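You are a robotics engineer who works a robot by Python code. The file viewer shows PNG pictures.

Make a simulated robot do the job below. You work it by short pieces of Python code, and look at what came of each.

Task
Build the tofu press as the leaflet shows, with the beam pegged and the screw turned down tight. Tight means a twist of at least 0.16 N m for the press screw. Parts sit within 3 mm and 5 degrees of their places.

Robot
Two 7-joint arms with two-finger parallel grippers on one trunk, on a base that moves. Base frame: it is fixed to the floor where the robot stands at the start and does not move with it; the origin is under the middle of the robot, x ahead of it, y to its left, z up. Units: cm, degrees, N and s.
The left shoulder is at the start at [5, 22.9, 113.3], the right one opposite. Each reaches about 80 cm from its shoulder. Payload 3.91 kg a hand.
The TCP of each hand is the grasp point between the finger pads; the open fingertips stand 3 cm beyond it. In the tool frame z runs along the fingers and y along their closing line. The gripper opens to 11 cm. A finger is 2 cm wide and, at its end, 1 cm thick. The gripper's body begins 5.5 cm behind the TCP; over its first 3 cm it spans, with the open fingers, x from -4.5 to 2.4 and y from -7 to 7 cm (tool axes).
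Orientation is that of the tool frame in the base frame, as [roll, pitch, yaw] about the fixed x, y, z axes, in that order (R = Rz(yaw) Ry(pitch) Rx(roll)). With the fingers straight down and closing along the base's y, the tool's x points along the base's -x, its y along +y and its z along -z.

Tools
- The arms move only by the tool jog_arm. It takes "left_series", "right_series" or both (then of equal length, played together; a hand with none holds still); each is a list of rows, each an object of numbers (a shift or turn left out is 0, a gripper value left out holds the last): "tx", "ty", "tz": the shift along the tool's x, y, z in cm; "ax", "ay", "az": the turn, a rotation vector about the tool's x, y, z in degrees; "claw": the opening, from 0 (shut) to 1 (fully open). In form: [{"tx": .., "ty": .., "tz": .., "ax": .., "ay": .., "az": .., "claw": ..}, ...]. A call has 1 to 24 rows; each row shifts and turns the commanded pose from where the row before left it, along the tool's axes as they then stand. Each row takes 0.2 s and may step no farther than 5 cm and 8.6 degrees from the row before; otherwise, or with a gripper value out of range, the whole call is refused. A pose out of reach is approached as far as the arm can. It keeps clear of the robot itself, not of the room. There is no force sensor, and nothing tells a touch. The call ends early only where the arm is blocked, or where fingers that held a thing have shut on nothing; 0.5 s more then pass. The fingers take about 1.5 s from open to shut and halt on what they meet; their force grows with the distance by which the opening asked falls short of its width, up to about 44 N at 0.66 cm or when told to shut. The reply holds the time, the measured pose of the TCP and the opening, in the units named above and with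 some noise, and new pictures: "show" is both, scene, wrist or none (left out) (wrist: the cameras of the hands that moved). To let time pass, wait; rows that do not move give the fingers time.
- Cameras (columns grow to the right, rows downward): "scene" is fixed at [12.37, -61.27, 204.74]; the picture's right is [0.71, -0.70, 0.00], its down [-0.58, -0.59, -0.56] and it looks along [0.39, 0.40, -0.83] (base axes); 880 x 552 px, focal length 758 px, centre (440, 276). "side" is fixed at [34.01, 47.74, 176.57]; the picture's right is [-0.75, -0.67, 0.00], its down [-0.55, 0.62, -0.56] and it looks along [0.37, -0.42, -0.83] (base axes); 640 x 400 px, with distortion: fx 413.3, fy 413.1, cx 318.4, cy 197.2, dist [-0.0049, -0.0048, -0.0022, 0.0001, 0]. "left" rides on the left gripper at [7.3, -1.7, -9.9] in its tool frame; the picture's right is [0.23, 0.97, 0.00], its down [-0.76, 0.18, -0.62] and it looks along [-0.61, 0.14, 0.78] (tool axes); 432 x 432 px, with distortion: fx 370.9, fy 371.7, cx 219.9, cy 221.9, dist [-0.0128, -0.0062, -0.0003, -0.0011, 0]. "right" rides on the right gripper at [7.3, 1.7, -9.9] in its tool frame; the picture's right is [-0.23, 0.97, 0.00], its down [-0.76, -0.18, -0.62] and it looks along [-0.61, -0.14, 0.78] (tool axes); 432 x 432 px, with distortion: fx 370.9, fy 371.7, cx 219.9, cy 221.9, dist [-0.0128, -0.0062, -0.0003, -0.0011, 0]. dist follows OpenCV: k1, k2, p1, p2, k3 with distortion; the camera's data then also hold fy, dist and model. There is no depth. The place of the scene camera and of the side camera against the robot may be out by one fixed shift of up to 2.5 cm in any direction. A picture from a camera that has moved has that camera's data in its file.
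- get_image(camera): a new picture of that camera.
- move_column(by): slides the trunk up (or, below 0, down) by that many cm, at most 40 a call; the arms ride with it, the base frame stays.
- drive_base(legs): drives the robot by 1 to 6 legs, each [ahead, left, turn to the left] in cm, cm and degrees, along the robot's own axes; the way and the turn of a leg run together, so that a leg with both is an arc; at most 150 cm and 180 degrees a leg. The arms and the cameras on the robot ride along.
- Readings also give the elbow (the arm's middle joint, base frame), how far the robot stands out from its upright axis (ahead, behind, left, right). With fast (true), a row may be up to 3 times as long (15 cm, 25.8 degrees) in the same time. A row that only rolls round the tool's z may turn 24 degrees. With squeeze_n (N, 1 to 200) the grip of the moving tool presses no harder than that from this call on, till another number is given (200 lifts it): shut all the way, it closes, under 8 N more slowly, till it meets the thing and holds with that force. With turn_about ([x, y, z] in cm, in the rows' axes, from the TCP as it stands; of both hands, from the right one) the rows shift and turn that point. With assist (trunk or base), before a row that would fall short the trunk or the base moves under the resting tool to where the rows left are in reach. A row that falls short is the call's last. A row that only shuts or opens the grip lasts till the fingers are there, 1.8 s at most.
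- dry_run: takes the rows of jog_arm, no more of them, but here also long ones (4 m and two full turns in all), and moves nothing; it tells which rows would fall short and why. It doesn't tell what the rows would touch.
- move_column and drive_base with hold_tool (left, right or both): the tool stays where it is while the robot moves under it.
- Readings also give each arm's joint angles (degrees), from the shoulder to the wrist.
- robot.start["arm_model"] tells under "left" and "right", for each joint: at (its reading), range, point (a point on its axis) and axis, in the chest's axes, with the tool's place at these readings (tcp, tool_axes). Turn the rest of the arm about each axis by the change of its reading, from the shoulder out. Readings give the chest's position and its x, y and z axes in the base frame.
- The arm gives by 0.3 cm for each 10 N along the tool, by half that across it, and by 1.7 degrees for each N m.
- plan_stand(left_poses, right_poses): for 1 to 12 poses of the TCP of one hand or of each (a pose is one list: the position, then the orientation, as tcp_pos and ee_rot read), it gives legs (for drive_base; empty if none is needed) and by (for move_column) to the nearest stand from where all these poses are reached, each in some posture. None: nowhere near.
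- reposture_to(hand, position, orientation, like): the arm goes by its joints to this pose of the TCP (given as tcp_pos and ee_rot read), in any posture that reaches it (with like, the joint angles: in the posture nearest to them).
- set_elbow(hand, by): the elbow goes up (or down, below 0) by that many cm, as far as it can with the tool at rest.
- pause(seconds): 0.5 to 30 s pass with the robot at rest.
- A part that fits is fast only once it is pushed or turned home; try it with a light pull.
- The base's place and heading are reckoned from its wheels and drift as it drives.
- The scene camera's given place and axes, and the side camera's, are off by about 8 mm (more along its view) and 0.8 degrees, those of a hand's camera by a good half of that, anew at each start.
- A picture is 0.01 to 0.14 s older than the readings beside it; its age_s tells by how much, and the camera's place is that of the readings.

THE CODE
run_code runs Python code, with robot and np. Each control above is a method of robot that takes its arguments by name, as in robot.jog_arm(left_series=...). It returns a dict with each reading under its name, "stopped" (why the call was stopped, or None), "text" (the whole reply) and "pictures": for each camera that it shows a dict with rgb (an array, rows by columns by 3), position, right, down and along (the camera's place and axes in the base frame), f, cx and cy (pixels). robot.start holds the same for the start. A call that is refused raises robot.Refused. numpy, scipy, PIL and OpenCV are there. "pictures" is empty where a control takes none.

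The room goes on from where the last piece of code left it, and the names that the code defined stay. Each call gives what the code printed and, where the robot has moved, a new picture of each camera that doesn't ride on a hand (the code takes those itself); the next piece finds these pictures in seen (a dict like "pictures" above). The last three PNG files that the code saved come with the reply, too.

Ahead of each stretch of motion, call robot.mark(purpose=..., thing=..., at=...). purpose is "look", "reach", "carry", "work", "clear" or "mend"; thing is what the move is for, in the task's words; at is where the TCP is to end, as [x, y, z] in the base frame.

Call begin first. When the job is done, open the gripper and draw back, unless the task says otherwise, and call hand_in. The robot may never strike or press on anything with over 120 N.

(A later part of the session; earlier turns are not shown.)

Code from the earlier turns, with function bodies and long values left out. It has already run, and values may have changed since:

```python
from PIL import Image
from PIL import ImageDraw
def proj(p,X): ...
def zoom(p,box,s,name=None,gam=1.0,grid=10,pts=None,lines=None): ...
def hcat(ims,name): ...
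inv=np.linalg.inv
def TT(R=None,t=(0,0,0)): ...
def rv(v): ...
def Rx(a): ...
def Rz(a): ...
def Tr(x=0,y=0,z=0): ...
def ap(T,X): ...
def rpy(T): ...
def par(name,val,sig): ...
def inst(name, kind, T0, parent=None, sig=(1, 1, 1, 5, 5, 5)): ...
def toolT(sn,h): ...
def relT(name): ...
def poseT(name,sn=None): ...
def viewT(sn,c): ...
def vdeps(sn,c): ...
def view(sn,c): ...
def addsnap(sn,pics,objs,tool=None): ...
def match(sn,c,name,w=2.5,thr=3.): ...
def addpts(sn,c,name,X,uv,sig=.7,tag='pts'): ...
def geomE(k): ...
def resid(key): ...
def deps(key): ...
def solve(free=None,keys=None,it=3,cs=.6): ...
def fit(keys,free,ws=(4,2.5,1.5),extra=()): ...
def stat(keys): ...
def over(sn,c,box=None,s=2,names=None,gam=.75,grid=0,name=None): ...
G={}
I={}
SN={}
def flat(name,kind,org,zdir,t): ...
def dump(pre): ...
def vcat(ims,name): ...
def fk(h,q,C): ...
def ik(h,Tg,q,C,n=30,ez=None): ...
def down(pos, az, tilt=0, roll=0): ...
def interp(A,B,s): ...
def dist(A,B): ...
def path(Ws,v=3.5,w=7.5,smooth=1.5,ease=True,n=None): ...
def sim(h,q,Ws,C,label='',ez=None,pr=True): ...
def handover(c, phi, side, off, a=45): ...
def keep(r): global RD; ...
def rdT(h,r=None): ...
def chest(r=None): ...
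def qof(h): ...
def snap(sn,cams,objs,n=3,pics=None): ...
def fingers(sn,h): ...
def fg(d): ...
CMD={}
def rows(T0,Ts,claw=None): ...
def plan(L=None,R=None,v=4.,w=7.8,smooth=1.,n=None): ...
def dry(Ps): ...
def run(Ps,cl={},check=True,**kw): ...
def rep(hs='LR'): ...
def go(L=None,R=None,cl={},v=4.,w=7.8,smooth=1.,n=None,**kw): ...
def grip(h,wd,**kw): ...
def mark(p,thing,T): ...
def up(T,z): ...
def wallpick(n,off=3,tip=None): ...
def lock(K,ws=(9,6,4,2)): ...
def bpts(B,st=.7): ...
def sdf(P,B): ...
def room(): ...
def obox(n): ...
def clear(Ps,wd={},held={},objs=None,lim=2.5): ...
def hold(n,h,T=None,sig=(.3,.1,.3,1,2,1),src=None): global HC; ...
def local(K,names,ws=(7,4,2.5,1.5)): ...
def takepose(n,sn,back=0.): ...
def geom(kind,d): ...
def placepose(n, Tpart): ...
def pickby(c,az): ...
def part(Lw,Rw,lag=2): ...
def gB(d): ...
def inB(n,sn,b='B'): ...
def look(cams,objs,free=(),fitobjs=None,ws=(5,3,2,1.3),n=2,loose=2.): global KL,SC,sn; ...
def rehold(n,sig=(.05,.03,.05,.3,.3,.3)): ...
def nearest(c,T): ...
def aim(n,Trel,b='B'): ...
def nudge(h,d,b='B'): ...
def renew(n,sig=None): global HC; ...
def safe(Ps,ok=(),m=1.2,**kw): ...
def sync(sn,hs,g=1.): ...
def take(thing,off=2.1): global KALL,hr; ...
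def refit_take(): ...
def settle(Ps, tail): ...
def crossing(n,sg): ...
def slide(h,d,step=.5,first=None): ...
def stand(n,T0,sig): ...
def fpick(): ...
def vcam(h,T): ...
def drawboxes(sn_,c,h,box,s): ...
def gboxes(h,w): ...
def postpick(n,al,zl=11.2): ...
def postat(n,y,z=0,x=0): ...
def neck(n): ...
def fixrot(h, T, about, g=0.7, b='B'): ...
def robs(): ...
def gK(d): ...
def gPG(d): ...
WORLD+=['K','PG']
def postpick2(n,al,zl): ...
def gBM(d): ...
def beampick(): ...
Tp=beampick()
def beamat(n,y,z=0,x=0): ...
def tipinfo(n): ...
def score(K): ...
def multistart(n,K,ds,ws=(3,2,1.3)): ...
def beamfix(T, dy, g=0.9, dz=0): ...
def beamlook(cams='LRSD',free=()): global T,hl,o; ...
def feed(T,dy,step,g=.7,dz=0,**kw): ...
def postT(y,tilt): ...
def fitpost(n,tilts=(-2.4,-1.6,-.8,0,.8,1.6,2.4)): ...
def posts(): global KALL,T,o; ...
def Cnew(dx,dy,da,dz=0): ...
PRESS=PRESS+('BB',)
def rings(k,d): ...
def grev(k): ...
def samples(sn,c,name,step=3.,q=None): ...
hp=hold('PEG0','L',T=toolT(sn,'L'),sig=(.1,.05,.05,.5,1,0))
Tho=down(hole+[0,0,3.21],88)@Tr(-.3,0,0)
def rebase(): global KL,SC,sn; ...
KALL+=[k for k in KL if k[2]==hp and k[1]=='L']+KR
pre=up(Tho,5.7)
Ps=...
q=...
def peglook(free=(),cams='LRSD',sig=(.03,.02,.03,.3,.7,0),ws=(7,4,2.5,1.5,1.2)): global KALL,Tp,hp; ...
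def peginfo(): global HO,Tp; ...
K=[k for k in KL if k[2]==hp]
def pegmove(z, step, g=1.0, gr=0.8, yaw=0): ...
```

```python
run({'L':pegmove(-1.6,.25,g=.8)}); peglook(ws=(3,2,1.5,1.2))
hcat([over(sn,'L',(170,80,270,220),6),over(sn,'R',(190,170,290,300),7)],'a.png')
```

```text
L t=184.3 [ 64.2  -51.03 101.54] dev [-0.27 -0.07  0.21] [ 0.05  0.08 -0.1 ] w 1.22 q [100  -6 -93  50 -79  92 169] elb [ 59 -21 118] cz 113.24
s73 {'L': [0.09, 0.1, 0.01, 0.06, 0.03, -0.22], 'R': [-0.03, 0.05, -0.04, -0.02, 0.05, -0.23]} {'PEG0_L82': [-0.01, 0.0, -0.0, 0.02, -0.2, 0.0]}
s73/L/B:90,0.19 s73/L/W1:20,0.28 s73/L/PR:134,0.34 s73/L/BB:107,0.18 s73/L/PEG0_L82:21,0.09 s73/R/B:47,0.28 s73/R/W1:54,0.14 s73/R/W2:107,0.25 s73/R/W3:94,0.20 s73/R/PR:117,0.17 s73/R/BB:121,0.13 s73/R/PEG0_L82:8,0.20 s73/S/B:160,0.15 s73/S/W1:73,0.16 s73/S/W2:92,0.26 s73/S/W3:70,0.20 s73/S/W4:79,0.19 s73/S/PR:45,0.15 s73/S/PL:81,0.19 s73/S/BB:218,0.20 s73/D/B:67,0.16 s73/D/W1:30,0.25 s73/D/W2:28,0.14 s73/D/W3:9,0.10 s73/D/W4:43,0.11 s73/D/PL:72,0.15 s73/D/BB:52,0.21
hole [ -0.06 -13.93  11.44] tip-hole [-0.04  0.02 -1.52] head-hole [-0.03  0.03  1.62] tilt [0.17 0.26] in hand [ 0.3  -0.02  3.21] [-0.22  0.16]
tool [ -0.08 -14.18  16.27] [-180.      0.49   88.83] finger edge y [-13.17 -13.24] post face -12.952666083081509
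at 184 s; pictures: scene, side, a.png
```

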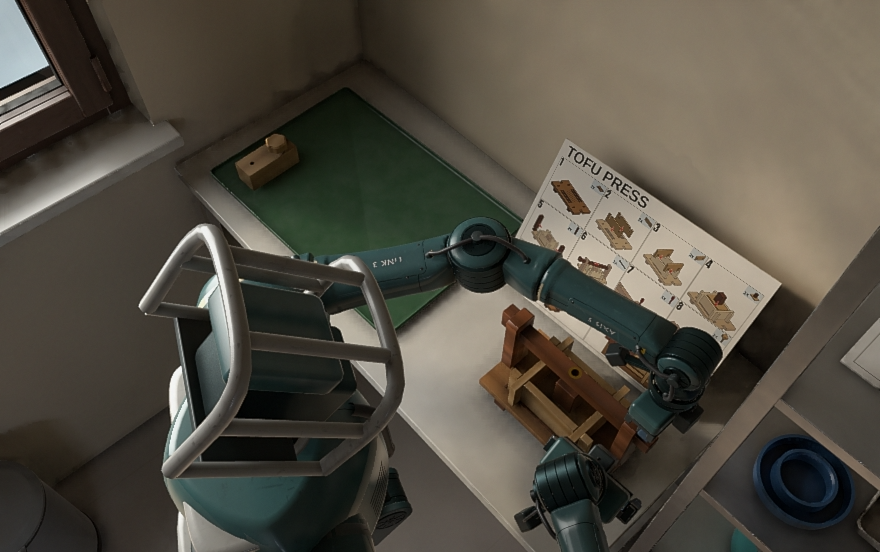

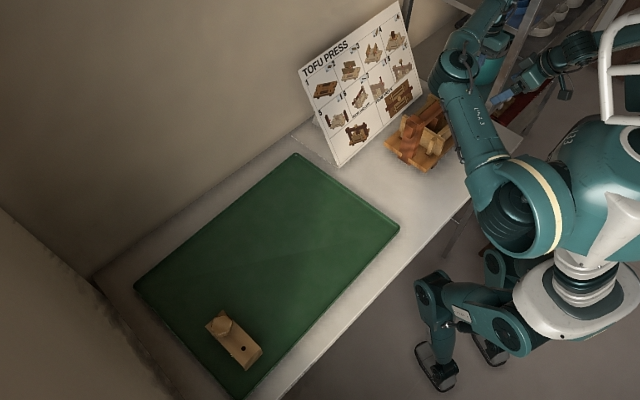

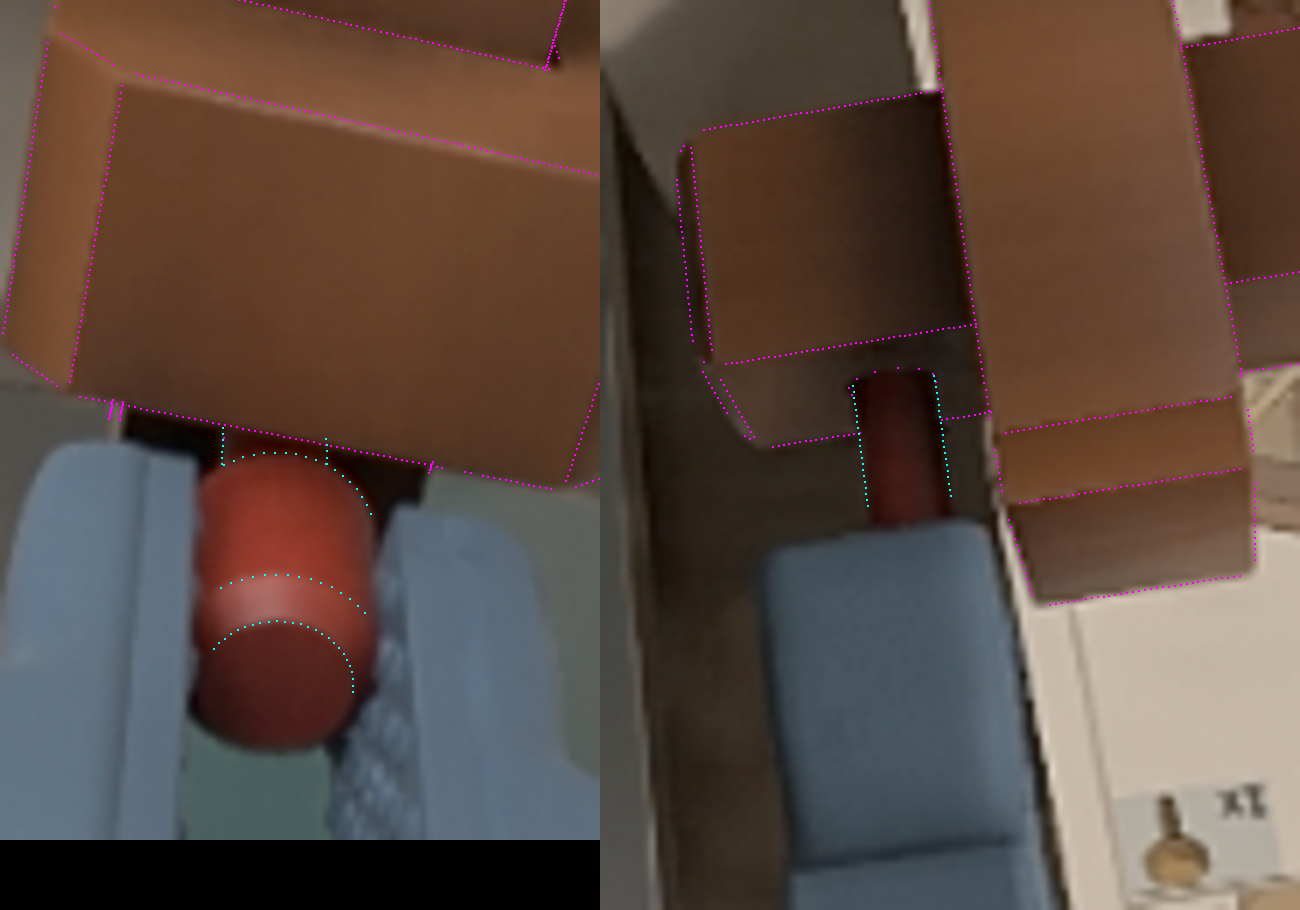

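```python
mark('work','peg',Tho)
run({'L':pegmove(-3.14-.08,.25,g=.7,gr=.5)}); peglook(ws=(3,2,1.5,1.2)); robs()
hcat([over(sn,'L',(170,80,270,220),6),over(sn,'R',(190,160,290,290),7),zoom(view(sn,'R'),(190,160,290,290),7,None,.5,0)],'a.png')
```

```text
L t=186.0 [ 64.09 -51.17  99.96] dev [-0.4  -0.18  0.33] [-0.28  0.08 -0.1 ] w 1.22 q [ 99  -6 -94  52 -80  91 170] elb [ 59 -21 118] cz 113.24
s74 {'L': [0.16, 0.01, 0.05, -0.53, 0.09, -0.13], 'R': [-0.03, 0.06, -0.03, -0.01, 0.04, -0.23]} {'PEG0_L83': [-0.0, 0.0, -0.0, -0.02, -0.06, 0.0]}
s74/L/B:106,0.62 s74/L/W1:18,0.30 s74/L/PR:70,0.24 s74/L/BB:37,0.31 s74/L/PEG0_L83:12,0.08 s74/R/B:45,0.26 s74/R/W1:54,0.14 s74/R/W2:105,0.26 s74/R/W3:95,0.21 s74/R/PR:114,0.18 s74/R/BB:100,0.12 s74/R/PEG0_L83:3,0.52 s74/S/B:159,0.13 s74/S/W1:74,0.16 s74/S/W2:93,0.27 s74/S/W3:69,0.22 s74/S/W4:79,0.21 s74/S/PR:47,0.22 s74/S/PL:81,0.21 s74/S/BB:211,0.20 s74/D/B:64,0.15 s74/D/W1:29,0.24 s74/D/W2:25,0.15 s74/D/W3:4,0.06 s74/D/W4:44,0.12 s74/D/PL:72,0.17 s74/D/BB:48,0.22
hole [ -0.06 -13.93  11.44] tip-hole [-0.13 -0.04 -3.19] head-hole [-0.16 -0.01 -0.05] tilt [-0.64  0.53] in hand [ 0.3  -0.02  3.21] [-0.16  0.14]
tool [ -0.25 -14.21  14.6 ] [179.21   0.68  88.69] finger edge y [-13.21 -13.28] post face -12.952666083081509
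right hand in board frame [-11.82 -13.7   15.71] [-179.74   30.91 -177.74]
at 186 s; pictures: scene, side, a.png
```

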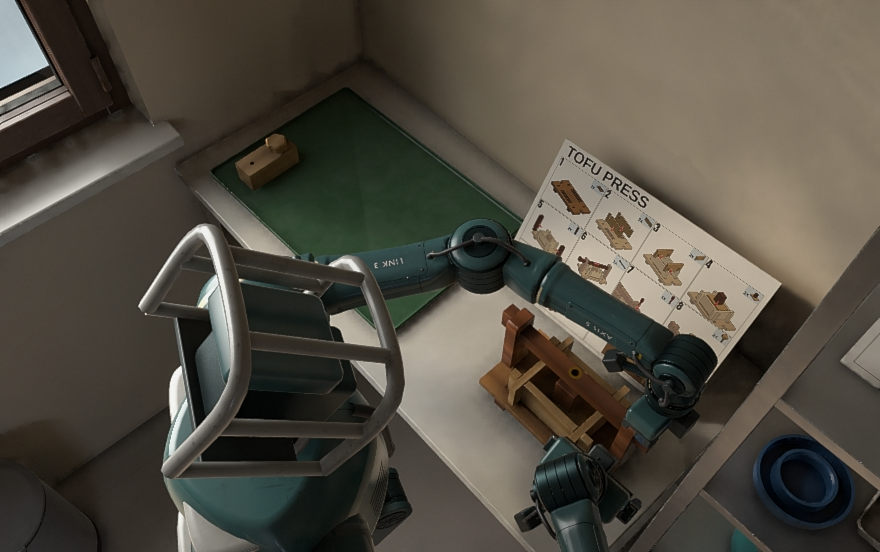

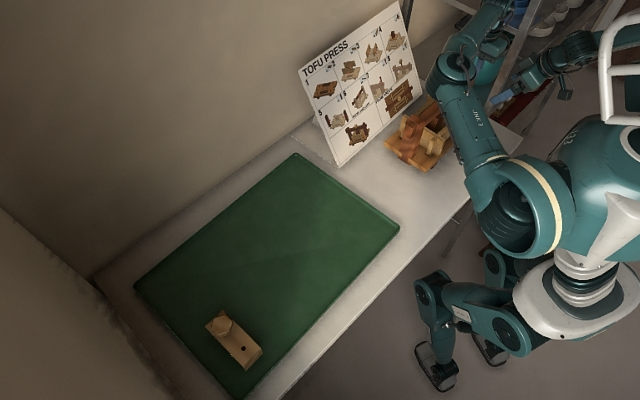

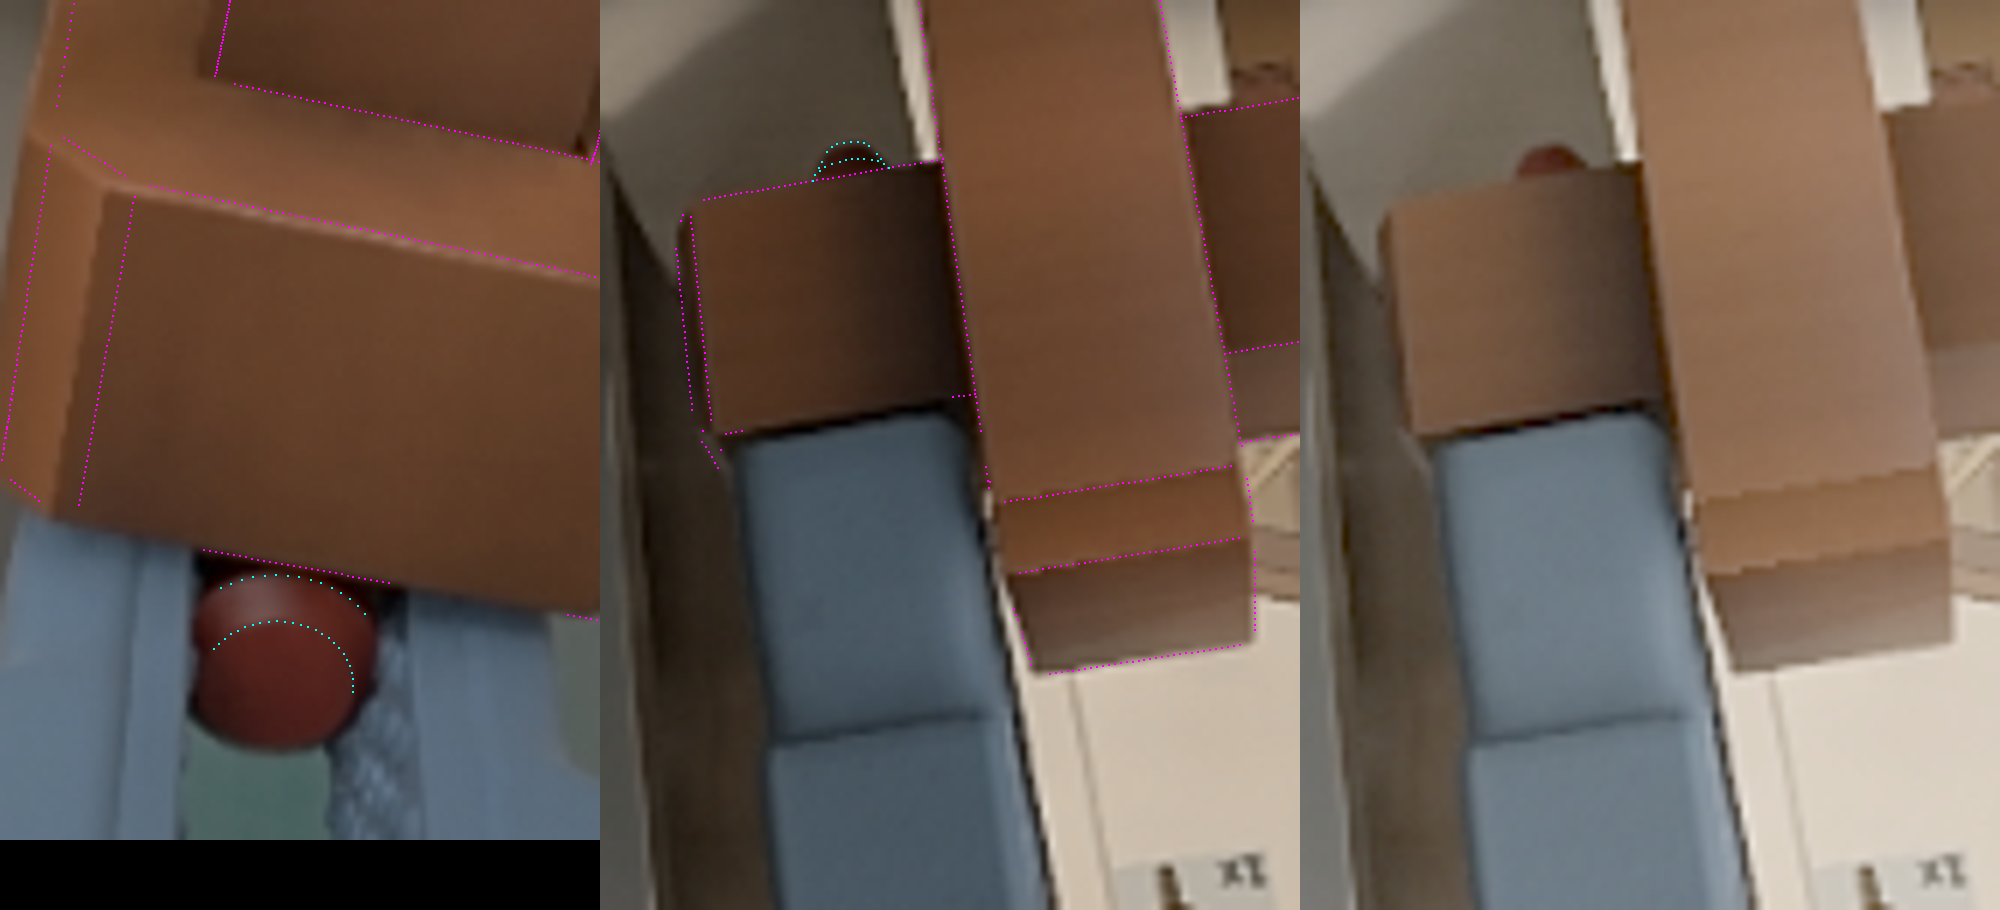

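```python
Bw=poseT('B'); nut=ap(poseT('BB'),[0,0,2.4]); print(nut, G['d:F'],G['d:LW'],G['d:SW'],G['d:P'],G['d:B']); [inB(n,sn) for n in ('FB','W1','W2','W3','W4')]
Tn=down(nut+[0,0,3.3],70)
def wire(h,T_,extra=()):
    q=vcam(h,T_); im=Image.fromarray((SN[sn]['mask'][h]*90).astype(np.uint8)).convert('RGB'); d=ImageDraw.Draw(im)
    for Tw,k,col in [(poseT(n),I[n]['kind'],'orange') for n in PRESS]+list(extra):
        for a,b in geomE(k):
            X=ap(Tw,[a,b])
            if ((X-q['position'])@q['along']).min()>3: d.line([tuple(x) for x in proj(q,X)],fill=col)
    return im
ims=[]; c0=dict(CMD)
for T_ in (down((53,-42,98),180,36),down((53,-44,98.5),192,36),down((53,-45.5,99),200,36),down((52.5,-47,100),205,34)):
    CMD['R']=T_; clear({'L':[Tn@Rz(a) for a in range(0,360,15)]},wd={'L':6},objs=[],lim=5); sim('R',qof('R'),[T_],chest()); print(ap(inv(Bw),vcam('R',T_)['position']))
    ims.append(wire('R',T_,[(Tr(*(nut+[0,0,4.6])),'SCR','cyan')]))
CMD.update(c0); hcat(ims,'a.png')
```

```text
[ 64.87 -36.9   96.71] [ 6.78 10.66  1.26  2.96  3.81  7.1 ] [16.99  5.96  1.17  6.1   1.31  3.01  0.15] [13.97  5.96  1.17  4.6   1.33  3.02  0.14] [ 4.38  2.18 16.06  1.09  2.79  1.99 11.78 14.26  2.48  0.49] [14.95 25.92  1.6   2.1   2.17  4.59  1.38  0.31  0.49  9.9   8.8   1.55  0.42  1.2   0.2   9.63]
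FB in board frame [ 0.02 -0.09  0.  ] [ 0.02 -0.07  0.57]
W1 in board frame [ 4.58 -0.06  0.03] [  0.01   0.   -90.25]
W2 in board frame [-4.61  0.    0.02] [  0.04   0.   -90.27]
W3 in board frame [-0.1  -6.15  5.98] [-179.98   -0.05   -0.45]
W4 in board frame [0.04 6.1  6.  ] [-179.98   -0.02   -0.51]
rows 24 close: {'Lbody-Rbody': (4.14, 11), 'Lcam-Rbody': (3.0, 17)}
R           err 0.0 marg  11 minj6  67 [ 104   32 -103  133 -121   70  -97] elb [ 31 -69 120] wr [ 42 -42 113]
[-23.46  -3.81  16.17]
rows 24 close: {'Lcam-Rbody': (3.53, 17)}
R           err 0.0 marg  12 minj6  60 [ 104   41 -103  132 -117   60 -117] elb [ 27 -72 119] wr [ 42 -46 114]
[-23.51  -8.29  16.67]
rows 24 close: {'Lcam-Rbody': (4.05, 16)}
R           err 0.0 marg  13 minj6  54 [ 105   46 -103  131 -110   54 -133] elb [ 24 -73 119] wr [ 43 -49 114]
[-23.25 -11.43  17.17]
rows 24 close: {'Lcam-Rbody': (4.41, 16)}
R           err 0.0 marg  14 minj6  54 [ 106   50 -102  129 -100   54 -147] elb [ 23 -74 119] wr [ 43 -51 116]
[-23.34 -13.9   18.58]
at 186 s; pictures: a.png
```

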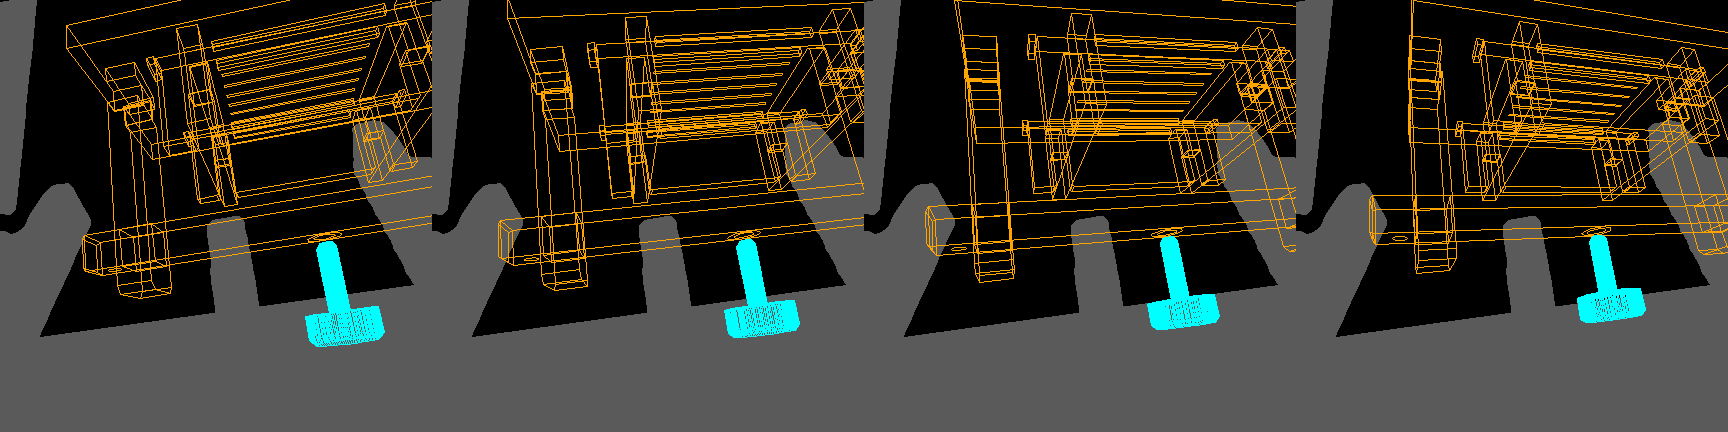

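```python
inst('PEGB','PEG',Tr(*HO),'B',(.1,.1,.3,1,1,0)); WORLD.append('PEGB'); PRESS=PRESS+('PEGB',)
sc=poseT('SCR0'); print(sc[:3,3],rpy(sc))
Tk=down((sc[0,3],sc[1,3],90.5),rpy(sc)[2]+60); pre=up(Tk,5.5)
T1=Tr(0,-.15,2)@CMD['L']; T2=Tr(0,-.1,4.6)@CMD['L']
Tobs4=down((53,-46,99),198,36)
PL_=path([CMD['L'],T1,T2],1.3,7.8,.5)[:-1]
PL_+=path([PL_[-1],down((64.6,-46,105.5),80),down((64.8,-36,105.5),66),down((65,-20,105),60),down((65.5,15,100),60),up(pre,1),pre],4.2,7.8,.8)+[pre]
N=len(PL_); PR_=[CMD['R']]*11+path([CMD['R'],Tobs4],n=12); PR_+=[Tobs4]*(N-len(PR_))
Ps={'L':PL_,'R':PR_}
safe(Ps,('fing-PR','fing-BB','fing-PEGB'),wd={'L':3.2}); print(dry(Ps))
q=qof('L')
for T_ in Ps['L'][3::4]+[Tk]: q=sim('L',q,[T_],chest(),'')
print(np.round([dist(a,b)[0] for a,b in zip(PL_[:-1],PL_[1:])],1))
```

```text
[66.04 42.66 87.37] [-0.04 -0.05 -0.37]
rows 30 close: {'Lfing-PR': (0.27, 0), 'Lfing-BB': (0.58, 0), 'Lfing-PEGB': (0.72, 0), 'Rfing-shelf': (2.25, 10)}
every row is in reach
L           err 0.0 marg   2 minj6  91 [102  -7 -92  48 -79  95 168] elb [ 58 -22 120] wr [ 64 -51 123]
L           err 0.0 marg   4 minj6  95 [105  19 -90  84 -77  96 161] elb [ 64  -8 121] wr [ 65 -38 124]
L           err 0.0 marg  11 minj6  96 [105  49 -88 111 -76  99 150] elb [ 63   8 119] wr [ 65 -22 124]
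L           err 0.0 marg  13 minj6  99 [105  81 -88 123 -79 102 130] elb [ 53  21 115] wr [ 65  -6 122]
L           err 0.0 marg  10 minj6 103 [104 106 -89 118 -86 105  98] elb [ 42  27 112] wr [ 65  11 120]
L           err 0.0 marg  10 minj6 104 [103 116 -88  96 -94 104  65] elb [ 37  28 111] wr [ 66  27 118]
L           err 0.0 marg  11 minj6  98 [ 101  109  -89   57 -100   98   34] elb [ 40  27 112] wr [ 66  42 116]
L           err 0.0 marg  18 minj6  88 [ 104  108 -103   54  -94   88   32] elb [ 40  27 111] wr [ 66  43 110]
[1.2 1.2 1.2 1.3 3.5 4.1 4.1 4.1 4.1 4.1 4.1 4.1 4.1 4.1 4.1 4.1 4.1 4.1 4.1 4.1 4.1 4.1 4.1 4.1 4.1 4.1 3.1 0.9 0. ]
at 186 s; pictures: scene, side
```

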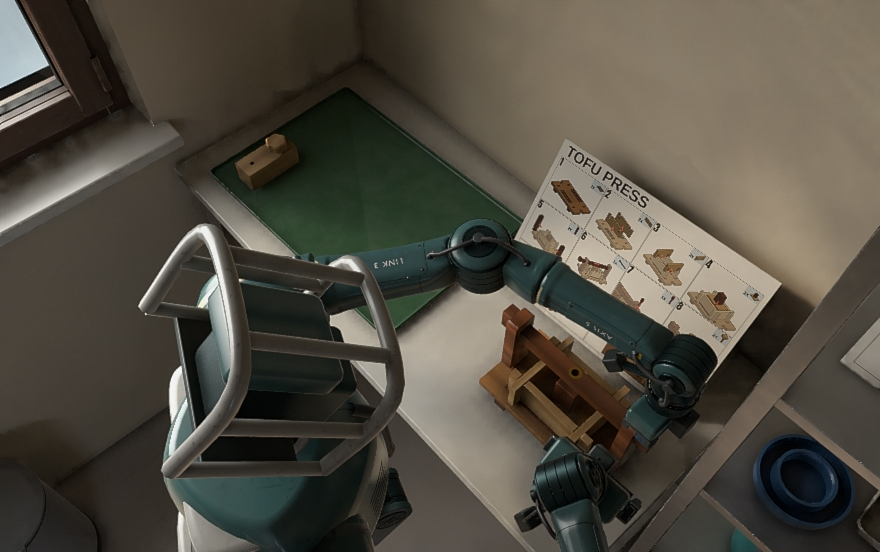

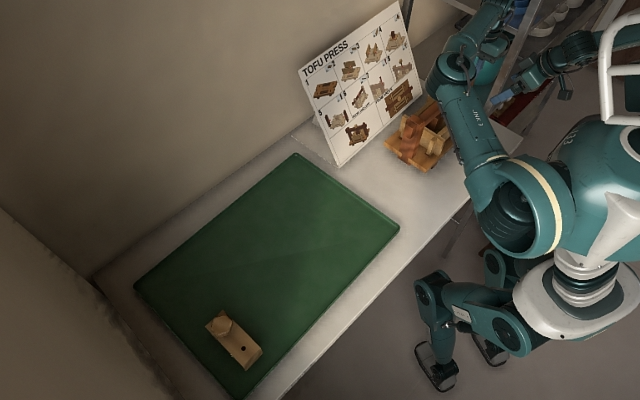

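```python
mark('clear','peg',T2); grip('L',3.2)
run({'L':path([CMD['L'],T1,T2],1.3,7.8,.5)})
renew('BB'); renew('PR'); renew('PL')
look('LRSD',WORLD,['PEGB','BB','PR','PL'],PRESS,ws=(7,4,2.5,1.5,1.2),n=4)
for n in ('BB','PL','PR','PEGB'): inB(n,sn)
print((inv(poseT('BB'))@poseT('PEGB'))[:3,3]); robs()
hcat([over(sn,'L',(130,40,310,220),5),over(sn,'R',(190,160,290,290),7),zoom(view(sn,'R'),(190,160,290,290),7,None,.5,0)],'a.png')
```

```text
L t=186.8 [ 64.09 -51.17  99.95] dev [-0.4  -0.18  0.32] [-0.28  0.08 -0.1 ] w 3.24 q [ 99  -6 -94  52 -80  91 170] elb [ 59 -21 118] cz 113.24
L t=188.2 [ 64.21 -51.24 104.57] dev [-0.28 -0.15  0.34] [-0.38  0.09 -0.1 ] w 3.24 q [103  -7 -92  48 -78  95 168] elb [ 58 -21 120] cz 113.24
s75 {'L': [0.14, 0.07, 0.0, -0.14, 0.02, -0.09], 'R': [-0.01, 0.04, -0.02, -0.09, 0.03, -0.18]} {'PEGB': [-0.03, 0.0, -0.02, 0.48, 0.1, 0.0], 'BB': [0.01, -0.01, -0.02, 0.02, 0.07, -0.02], 'PR': [-0.01, 0.03, -0.01, 0.21, -0.01, 0.08], 'PL': [-0.01, -0.02, -0.01, -0.05, 0.04, 0.17]}
s75/L/B:64,0.25 s75/L/W1:5,0.51 s75/L/PR:123,0.25 s75/L/BB:100,0.15 s75/L/PEGB:30,0.19 s75/R/B:44,0.20 s75/R/W1:55,0.15 s75/R/W2:105,0.22 s75/R/W3:95,0.15 s75/R/PR:116,0.16 s75/R/BB:111,0.12 s75/R/PEGB:34,0.25 s75/S/B:161,0.12 s75/S/W1:74,0.15 s75/S/W2:92,0.28 s75/S/W3:69,0.20 s75/S/W4:78,0.22 s75/S/PR:52,0.18 s75/S/PL:82,0.17 s75/S/BB:224,0.20 s75/S/PEGB:2,0.14 s75/D/B:65,0.15 s75/D/W1:33,0.26 s75/D/W2:33,0.17 s75/D/W3:13,0.14 s75/D/W4:44,0.12 s75/D/PL:72,0.16 s75/D/BB:56,0.20
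BB in board frame [-0.04 -0.11  9.01] [ -0.18  -0.03 -90.06]
PL in board frame [-0.02 11.91 -2.78] [0.01 0.05 0.21]
PR in board frame [ -0.01 -11.92  -2.76] [-0.08  0.03 -0.17]
PEGB in board frame [ -0.09 -13.93  11.42] [0.48 0.1  0.  ]
[13.82 -0.04  2.4 ]
right hand in board frame [-11.83 -13.72  15.69] [-179.84   30.92 -177.8 ]
at 188 s; pictures: scene, side
```

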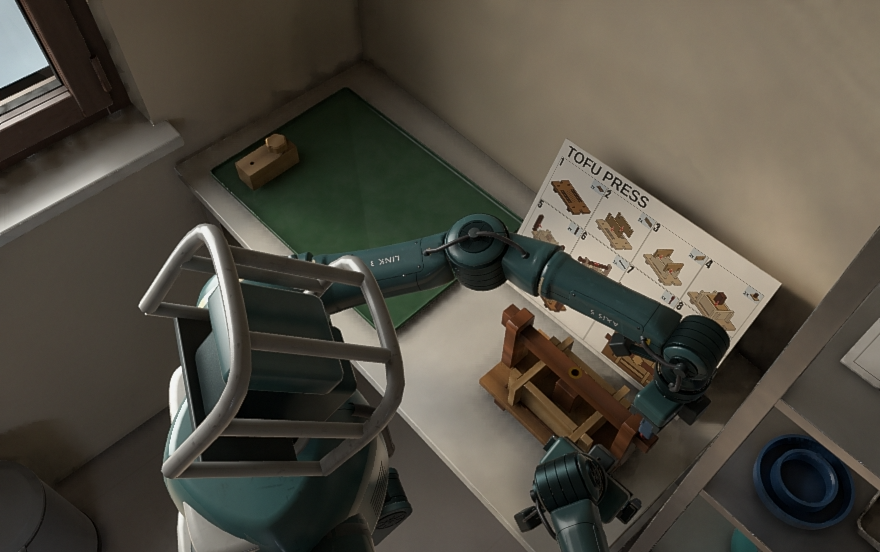

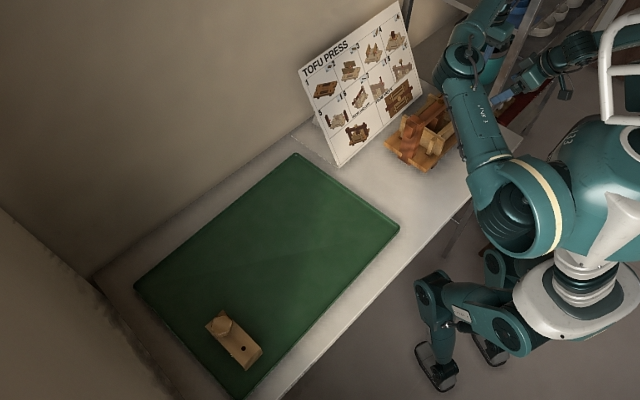

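```python
hcat([over(sn,'L',(130,40,310,220),5),over(sn,'R',(190,160,290,290),7),zoom(view(sn,'R'),(190,160,290,290),7,None,.5,0)],'b.png')
KALL+=KL; sync(sn,'L',.7)
PL_=path([CMD['L'],down((64.6,-46,105.5),80),down((64.8,-36,105.5),66),down((65,-20,105),60),down((65.5,15,100),60),pre],4.4,7.8,.9,n=24)
PR_=[CMD['R']]*7+path([CMD['R'],Tobs4],n=12); PR_+=[Tobs4]*(24-len(PR_))
Ps={'L':PL_,'R':PR_}
safe(Ps,wd={'L':6.2}); mark('reach','screw',Tk); run(Ps,cl={'L':[3.2]*6+[6.2]*18})
look('LRSD',WORLD,[],None,ws=(9,6,4,2.5,1.5,1.2),n=4); robs(); print(inv(toolT(sn,'L'))@poseT('SCR0'))
hcat([over(sn,'L',(0,0,432,432),2),over(sn,'R',(0,0,432,432),2)],'a.png')
```

```text
rows 24 close: {'Rfing-shelf': (2.25, 6)}
L t=193.5 [65.95 42.47 96.14] dev [-0.09 -0.19  0.14] [ 0.14  0.04 -0.13] w 6.23 q [ 96 108 -88  55 -96  95  32] elb [ 40  27 113] cz 113.49
R t=193.5 [ 52.95 -46.05  99.15] dev [-0.05 -0.05  0.15] [ 0.05  0.12 -0.04] w 10.97 q [ 104   47 -103  131 -111   55 -131] elb [ 24 -73 119] cz 113.49
s76 {'L': [0.16, -0.05, -0.07, 0.07, -0.06, -0.09], 'R': [0.0, 0.09, 0.01, 0.01, -0.0, -0.11]} {}
s76/L/H:172,0.14 s76/L/SCR0:104,0.19 s76/R/B:212,0.25 s76/R/W1:77,0.21 s76/R/W2:159,0.27 s76/R/W3:115,0.15 s76/R/W4:70,0.20 s76/R/FB:58,0.80 s76/R/PR:127,0.20 s76/R/PL:4,0.39 s76/R/BB:179,0.19 s76/R/PEGB:32,0.25 s76/S/H:110,0.09 s76/S/B:159,0.16 s76/S/W1:75,0.19 s76/S/W2:88,0.31 s76/S/W3:86,0.23 s76/S/W4:79,0.21 s76/S/FB:45,0.54 s76/S/SCR0:23,0.17 s76/S/PR:74,0.21 s76/S/PL:82,0.17 s76/S/BB:226,0.19 s76/S/PEGB:10,0.22 s76/D/H:47,0.12 s76/D/B:73,0.16 s76/D/W1:34,0.29 s76/D/W2:47,0.21 s76/D/W3:38,0.26 s76/D/W4:43,0.13 s76/D/FB:23,0.19 s76/D/SCR0:3,0.15 s76/D/PR:26,0.24 s76/D/PL:71,0.14 s76/D/BB:90,0.20
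right hand in board frame [-11.62  -9.6   13.78] [-179.95   35.81 -159.8 ]
[[ 0.5   0.87  0.    0.03]
 [ 0.87 -0.5  -0.    0.09]
 [-0.    0.   -1.    8.83]
 [ 0.    0.    0.    1.  ]]
at 193 s; pictures: scene, side, a.png
```

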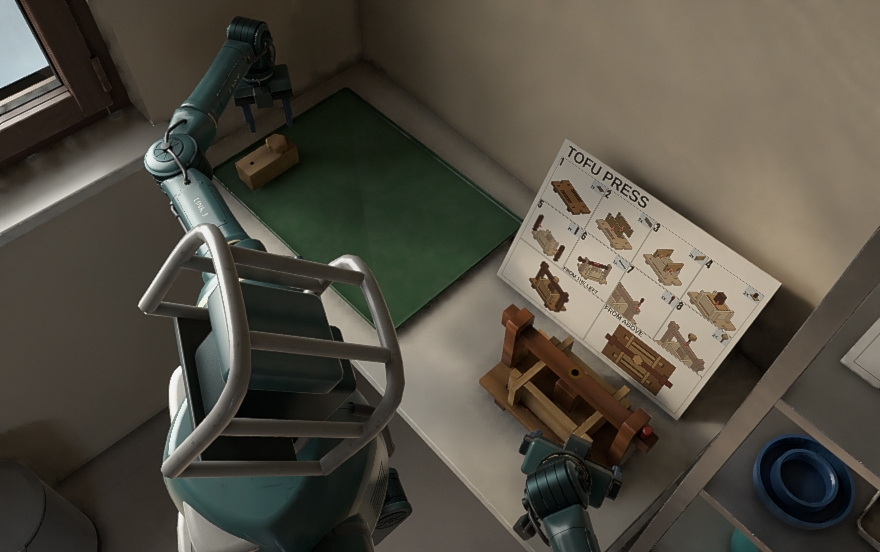

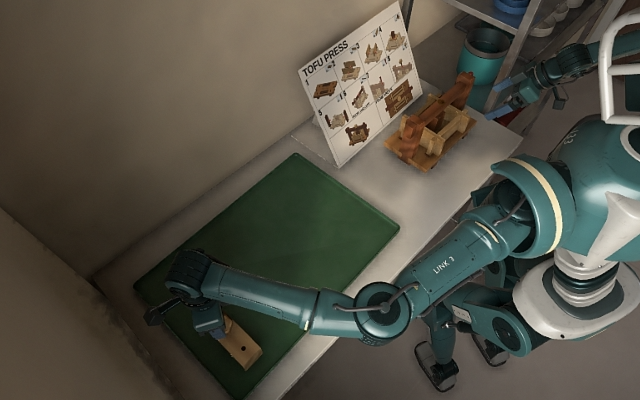

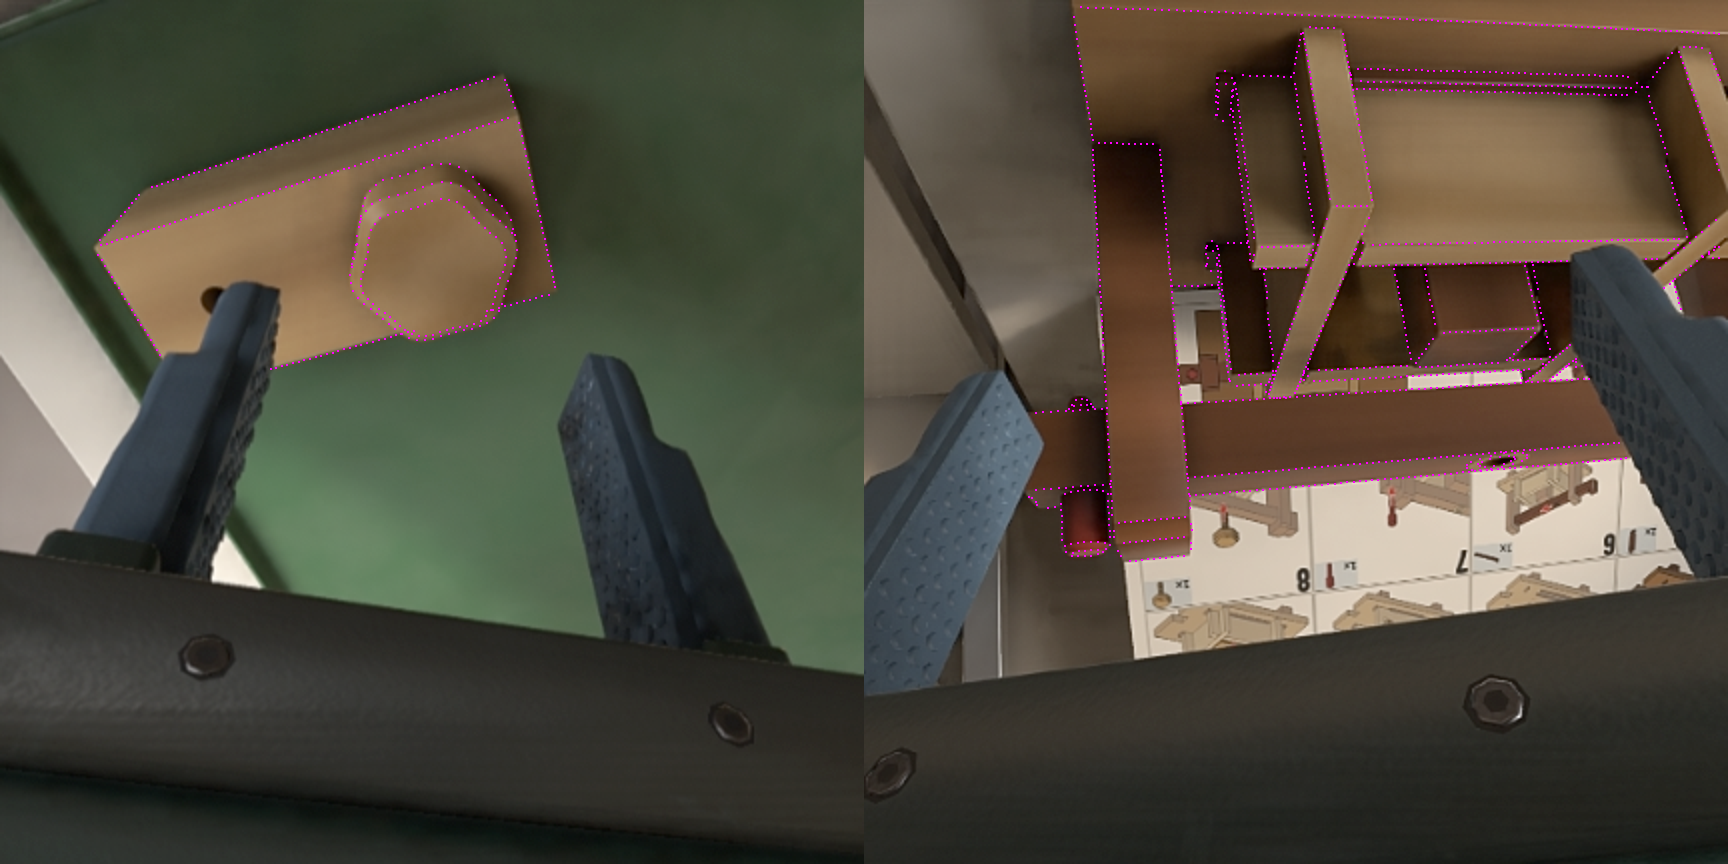

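```python
KALL+=KL
fit([k for k in KALL if k[2]=='SCR0' and k[1]=='L'],['p:SCR0','d:SCR'],(1.5,1.2)); sc=poseT('SCR0'); print(sc[:3,3],rpy(sc),G['d:SCR'])
Tk=down((sc[0,3],sc[1,3],90.4),rpy(sc)[2]+60)
sync(sn,'L',1.)
Ps=settle(plan(L=[up(Tk,2.5),up(Tk,.6)],v=2.,smooth=.5),{'L':[up(Tk,.3),up(Tk,.1),Tk]})
safe(Ps,('fing-H','fing-SCR0')); run(Ps)
look('LSD',WORLD,[],('H','SCR0'),ws=(5,3,2,1.3),n=3)
print(inv(toolT(sn,'L'))@poseT('SCR0'), rpy(toolT(sn,'L')))
hcat([over(sn,'L',(0,0,432,432),2)],'a.png')
```

```text
[66.03 42.66 87.39] [-0.03 -0.06 -0.3 ] [2.11 1.71 0.3  0.6  4.2  0.3  0.4  0.1 ]
rows 7 close: {'Lfing-SCR0': (1.01, 3), 'Lfing-H': (0.38, 6)}
L t=195.2 [66.1  42.47 90.32] dev [ 0.07 -0.19 -0.08] [ 0.27  0.07 -0.1 ] w 6.23 q [ 100  108 -102   55  -91   86   33] elb [ 40  27 112] cz 113.47
s77 {'L': [0.06, -0.08, -0.01, 0.06, -0.08, -0.07]} {}
s77/L/H:193,0.18 s77/L/SCR0:112,0.15 s77/S/H:102,0.10 s77/S/SCR0:19,0.26 s77/D/H:44,0.12 s77/D/SCR0:1,0.03
[[ 0.5   0.87  0.    0.07]
 [ 0.87 -0.5  -0.   -0.11]
 [-0.    0.   -1.    2.97]
 [ 0.    0.    0.    1.  ]] [-179.79   -0.17   59.64]
at 195 s; pictures: scene, side, a.png
```

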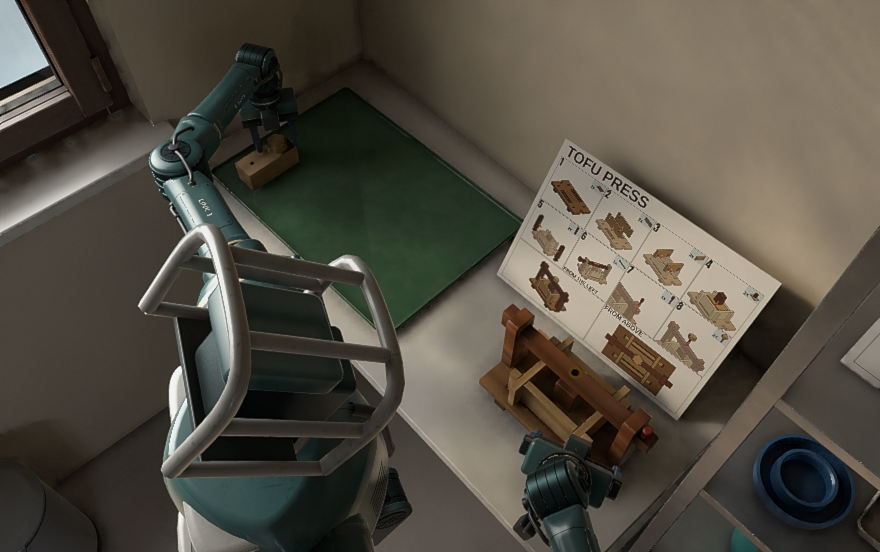

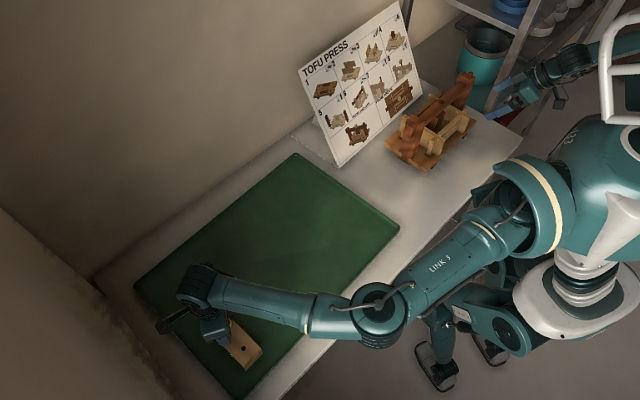

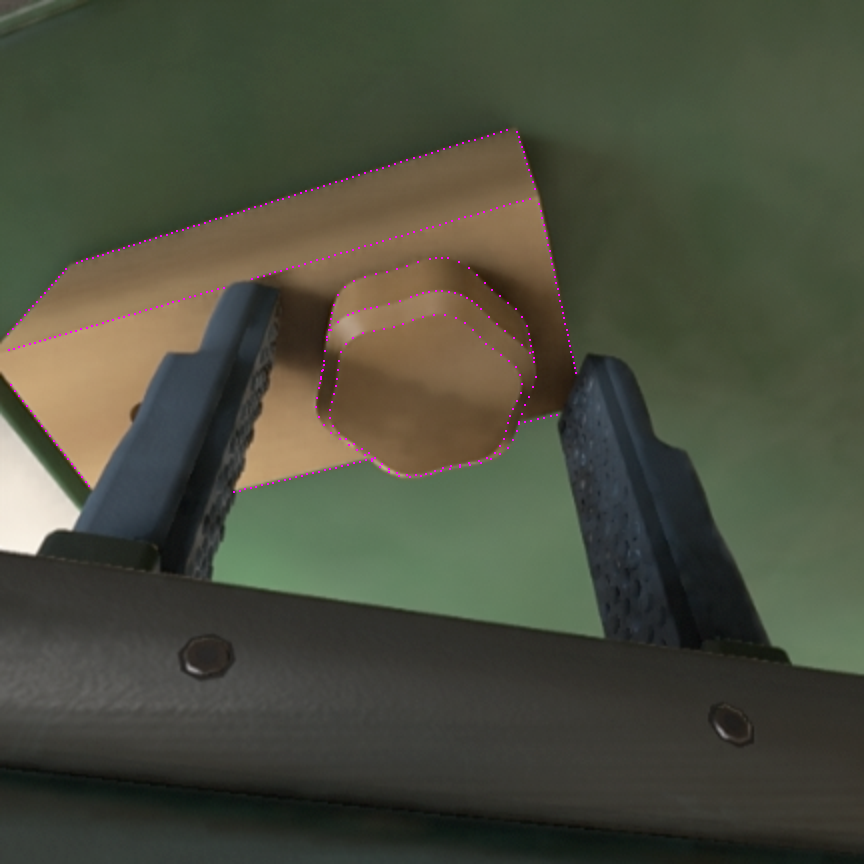

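```python
KALL+=KL; T0k=inv(toolT(sn,'L'))@poseT('SCR0')
T_=CMD['L']@Tr(.07,-.09,0)
run({'L':[T_,T_,T_,T_,T_]},cl={'L':[5.4,4.8,0,0,0]})
T0k[:2,3]=0; hs=hold('SCR0','L',T=np.eye(4),src=T0k,sig=(.1,.05,.05,.3,.7,2))
WORLD.remove('SCR0')
mark('carry','screw',up(Tn,4.4))
print(RD['left_width'])
if 3.6<RD['left_width']<4.2:
    run({'L':[up(CMD['L'],z) for z in (.2,.6,1.2,2,2.9,3.9,5,6,7,7.7,8)]})
    renew('H',(.1,.1,.02,.1,.1,1))
    look('LSD',WORLD+[hs],[hs,'H'],('H',hs),ws=(3,2,1.3),n=5)
    print(relT(hs))
    hcat([over(sn,'L',(100,30,330,280),4),zoom(view(sn,'S'),(222,95,314,185),11,None,.6,0)],'a.png')
```

```text
L t=196.7 [66.05 42.58 90.27] dev [ 0.06 -0.19 -0.13] [ 0.09 -0.05 -0.1 ] w 4.0 q [ 100  108 -102   55  -91   86   32] elb [ 40  27 112] cz 113.47
4.0
L t=199.3 [66.04 42.44 98.24] dev [ 0.05 -0.33 -0.16] [-0.01 -0.22  0.  ] w 4.0 q [ 94 108 -82  55 -98  98  32] elb [ 40  27 113] cz 113.47
s78 {'L': [0.09, -0.12, -0.03, 0.02, 0.02, 0.01]} {'SCR0_L87': [0.01, -0.0, -0.0, 0.08, -0.17, -0.01], 'H': [0.01, -0.01, -0.0, -0.0, 0.01, -0.12]}
s78/L/H:159,0.10 s78/L/SCR0_L87:100,0.18 s78/S/H:119,0.08 s78/S/SCR0_L87:27,0.25 s78/D/H:49,0.10 s78/D/SCR0_L87:6,0.36
[[ 0.5   0.87  0.01  0.01]
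 [ 0.87 -0.5  -0.   -0.  ]
 [ 0.    0.01 -1.    2.97]
 [ 0.    0.    0.    1.  ]]
at 199 s; pictures: scene, side, a.png
```

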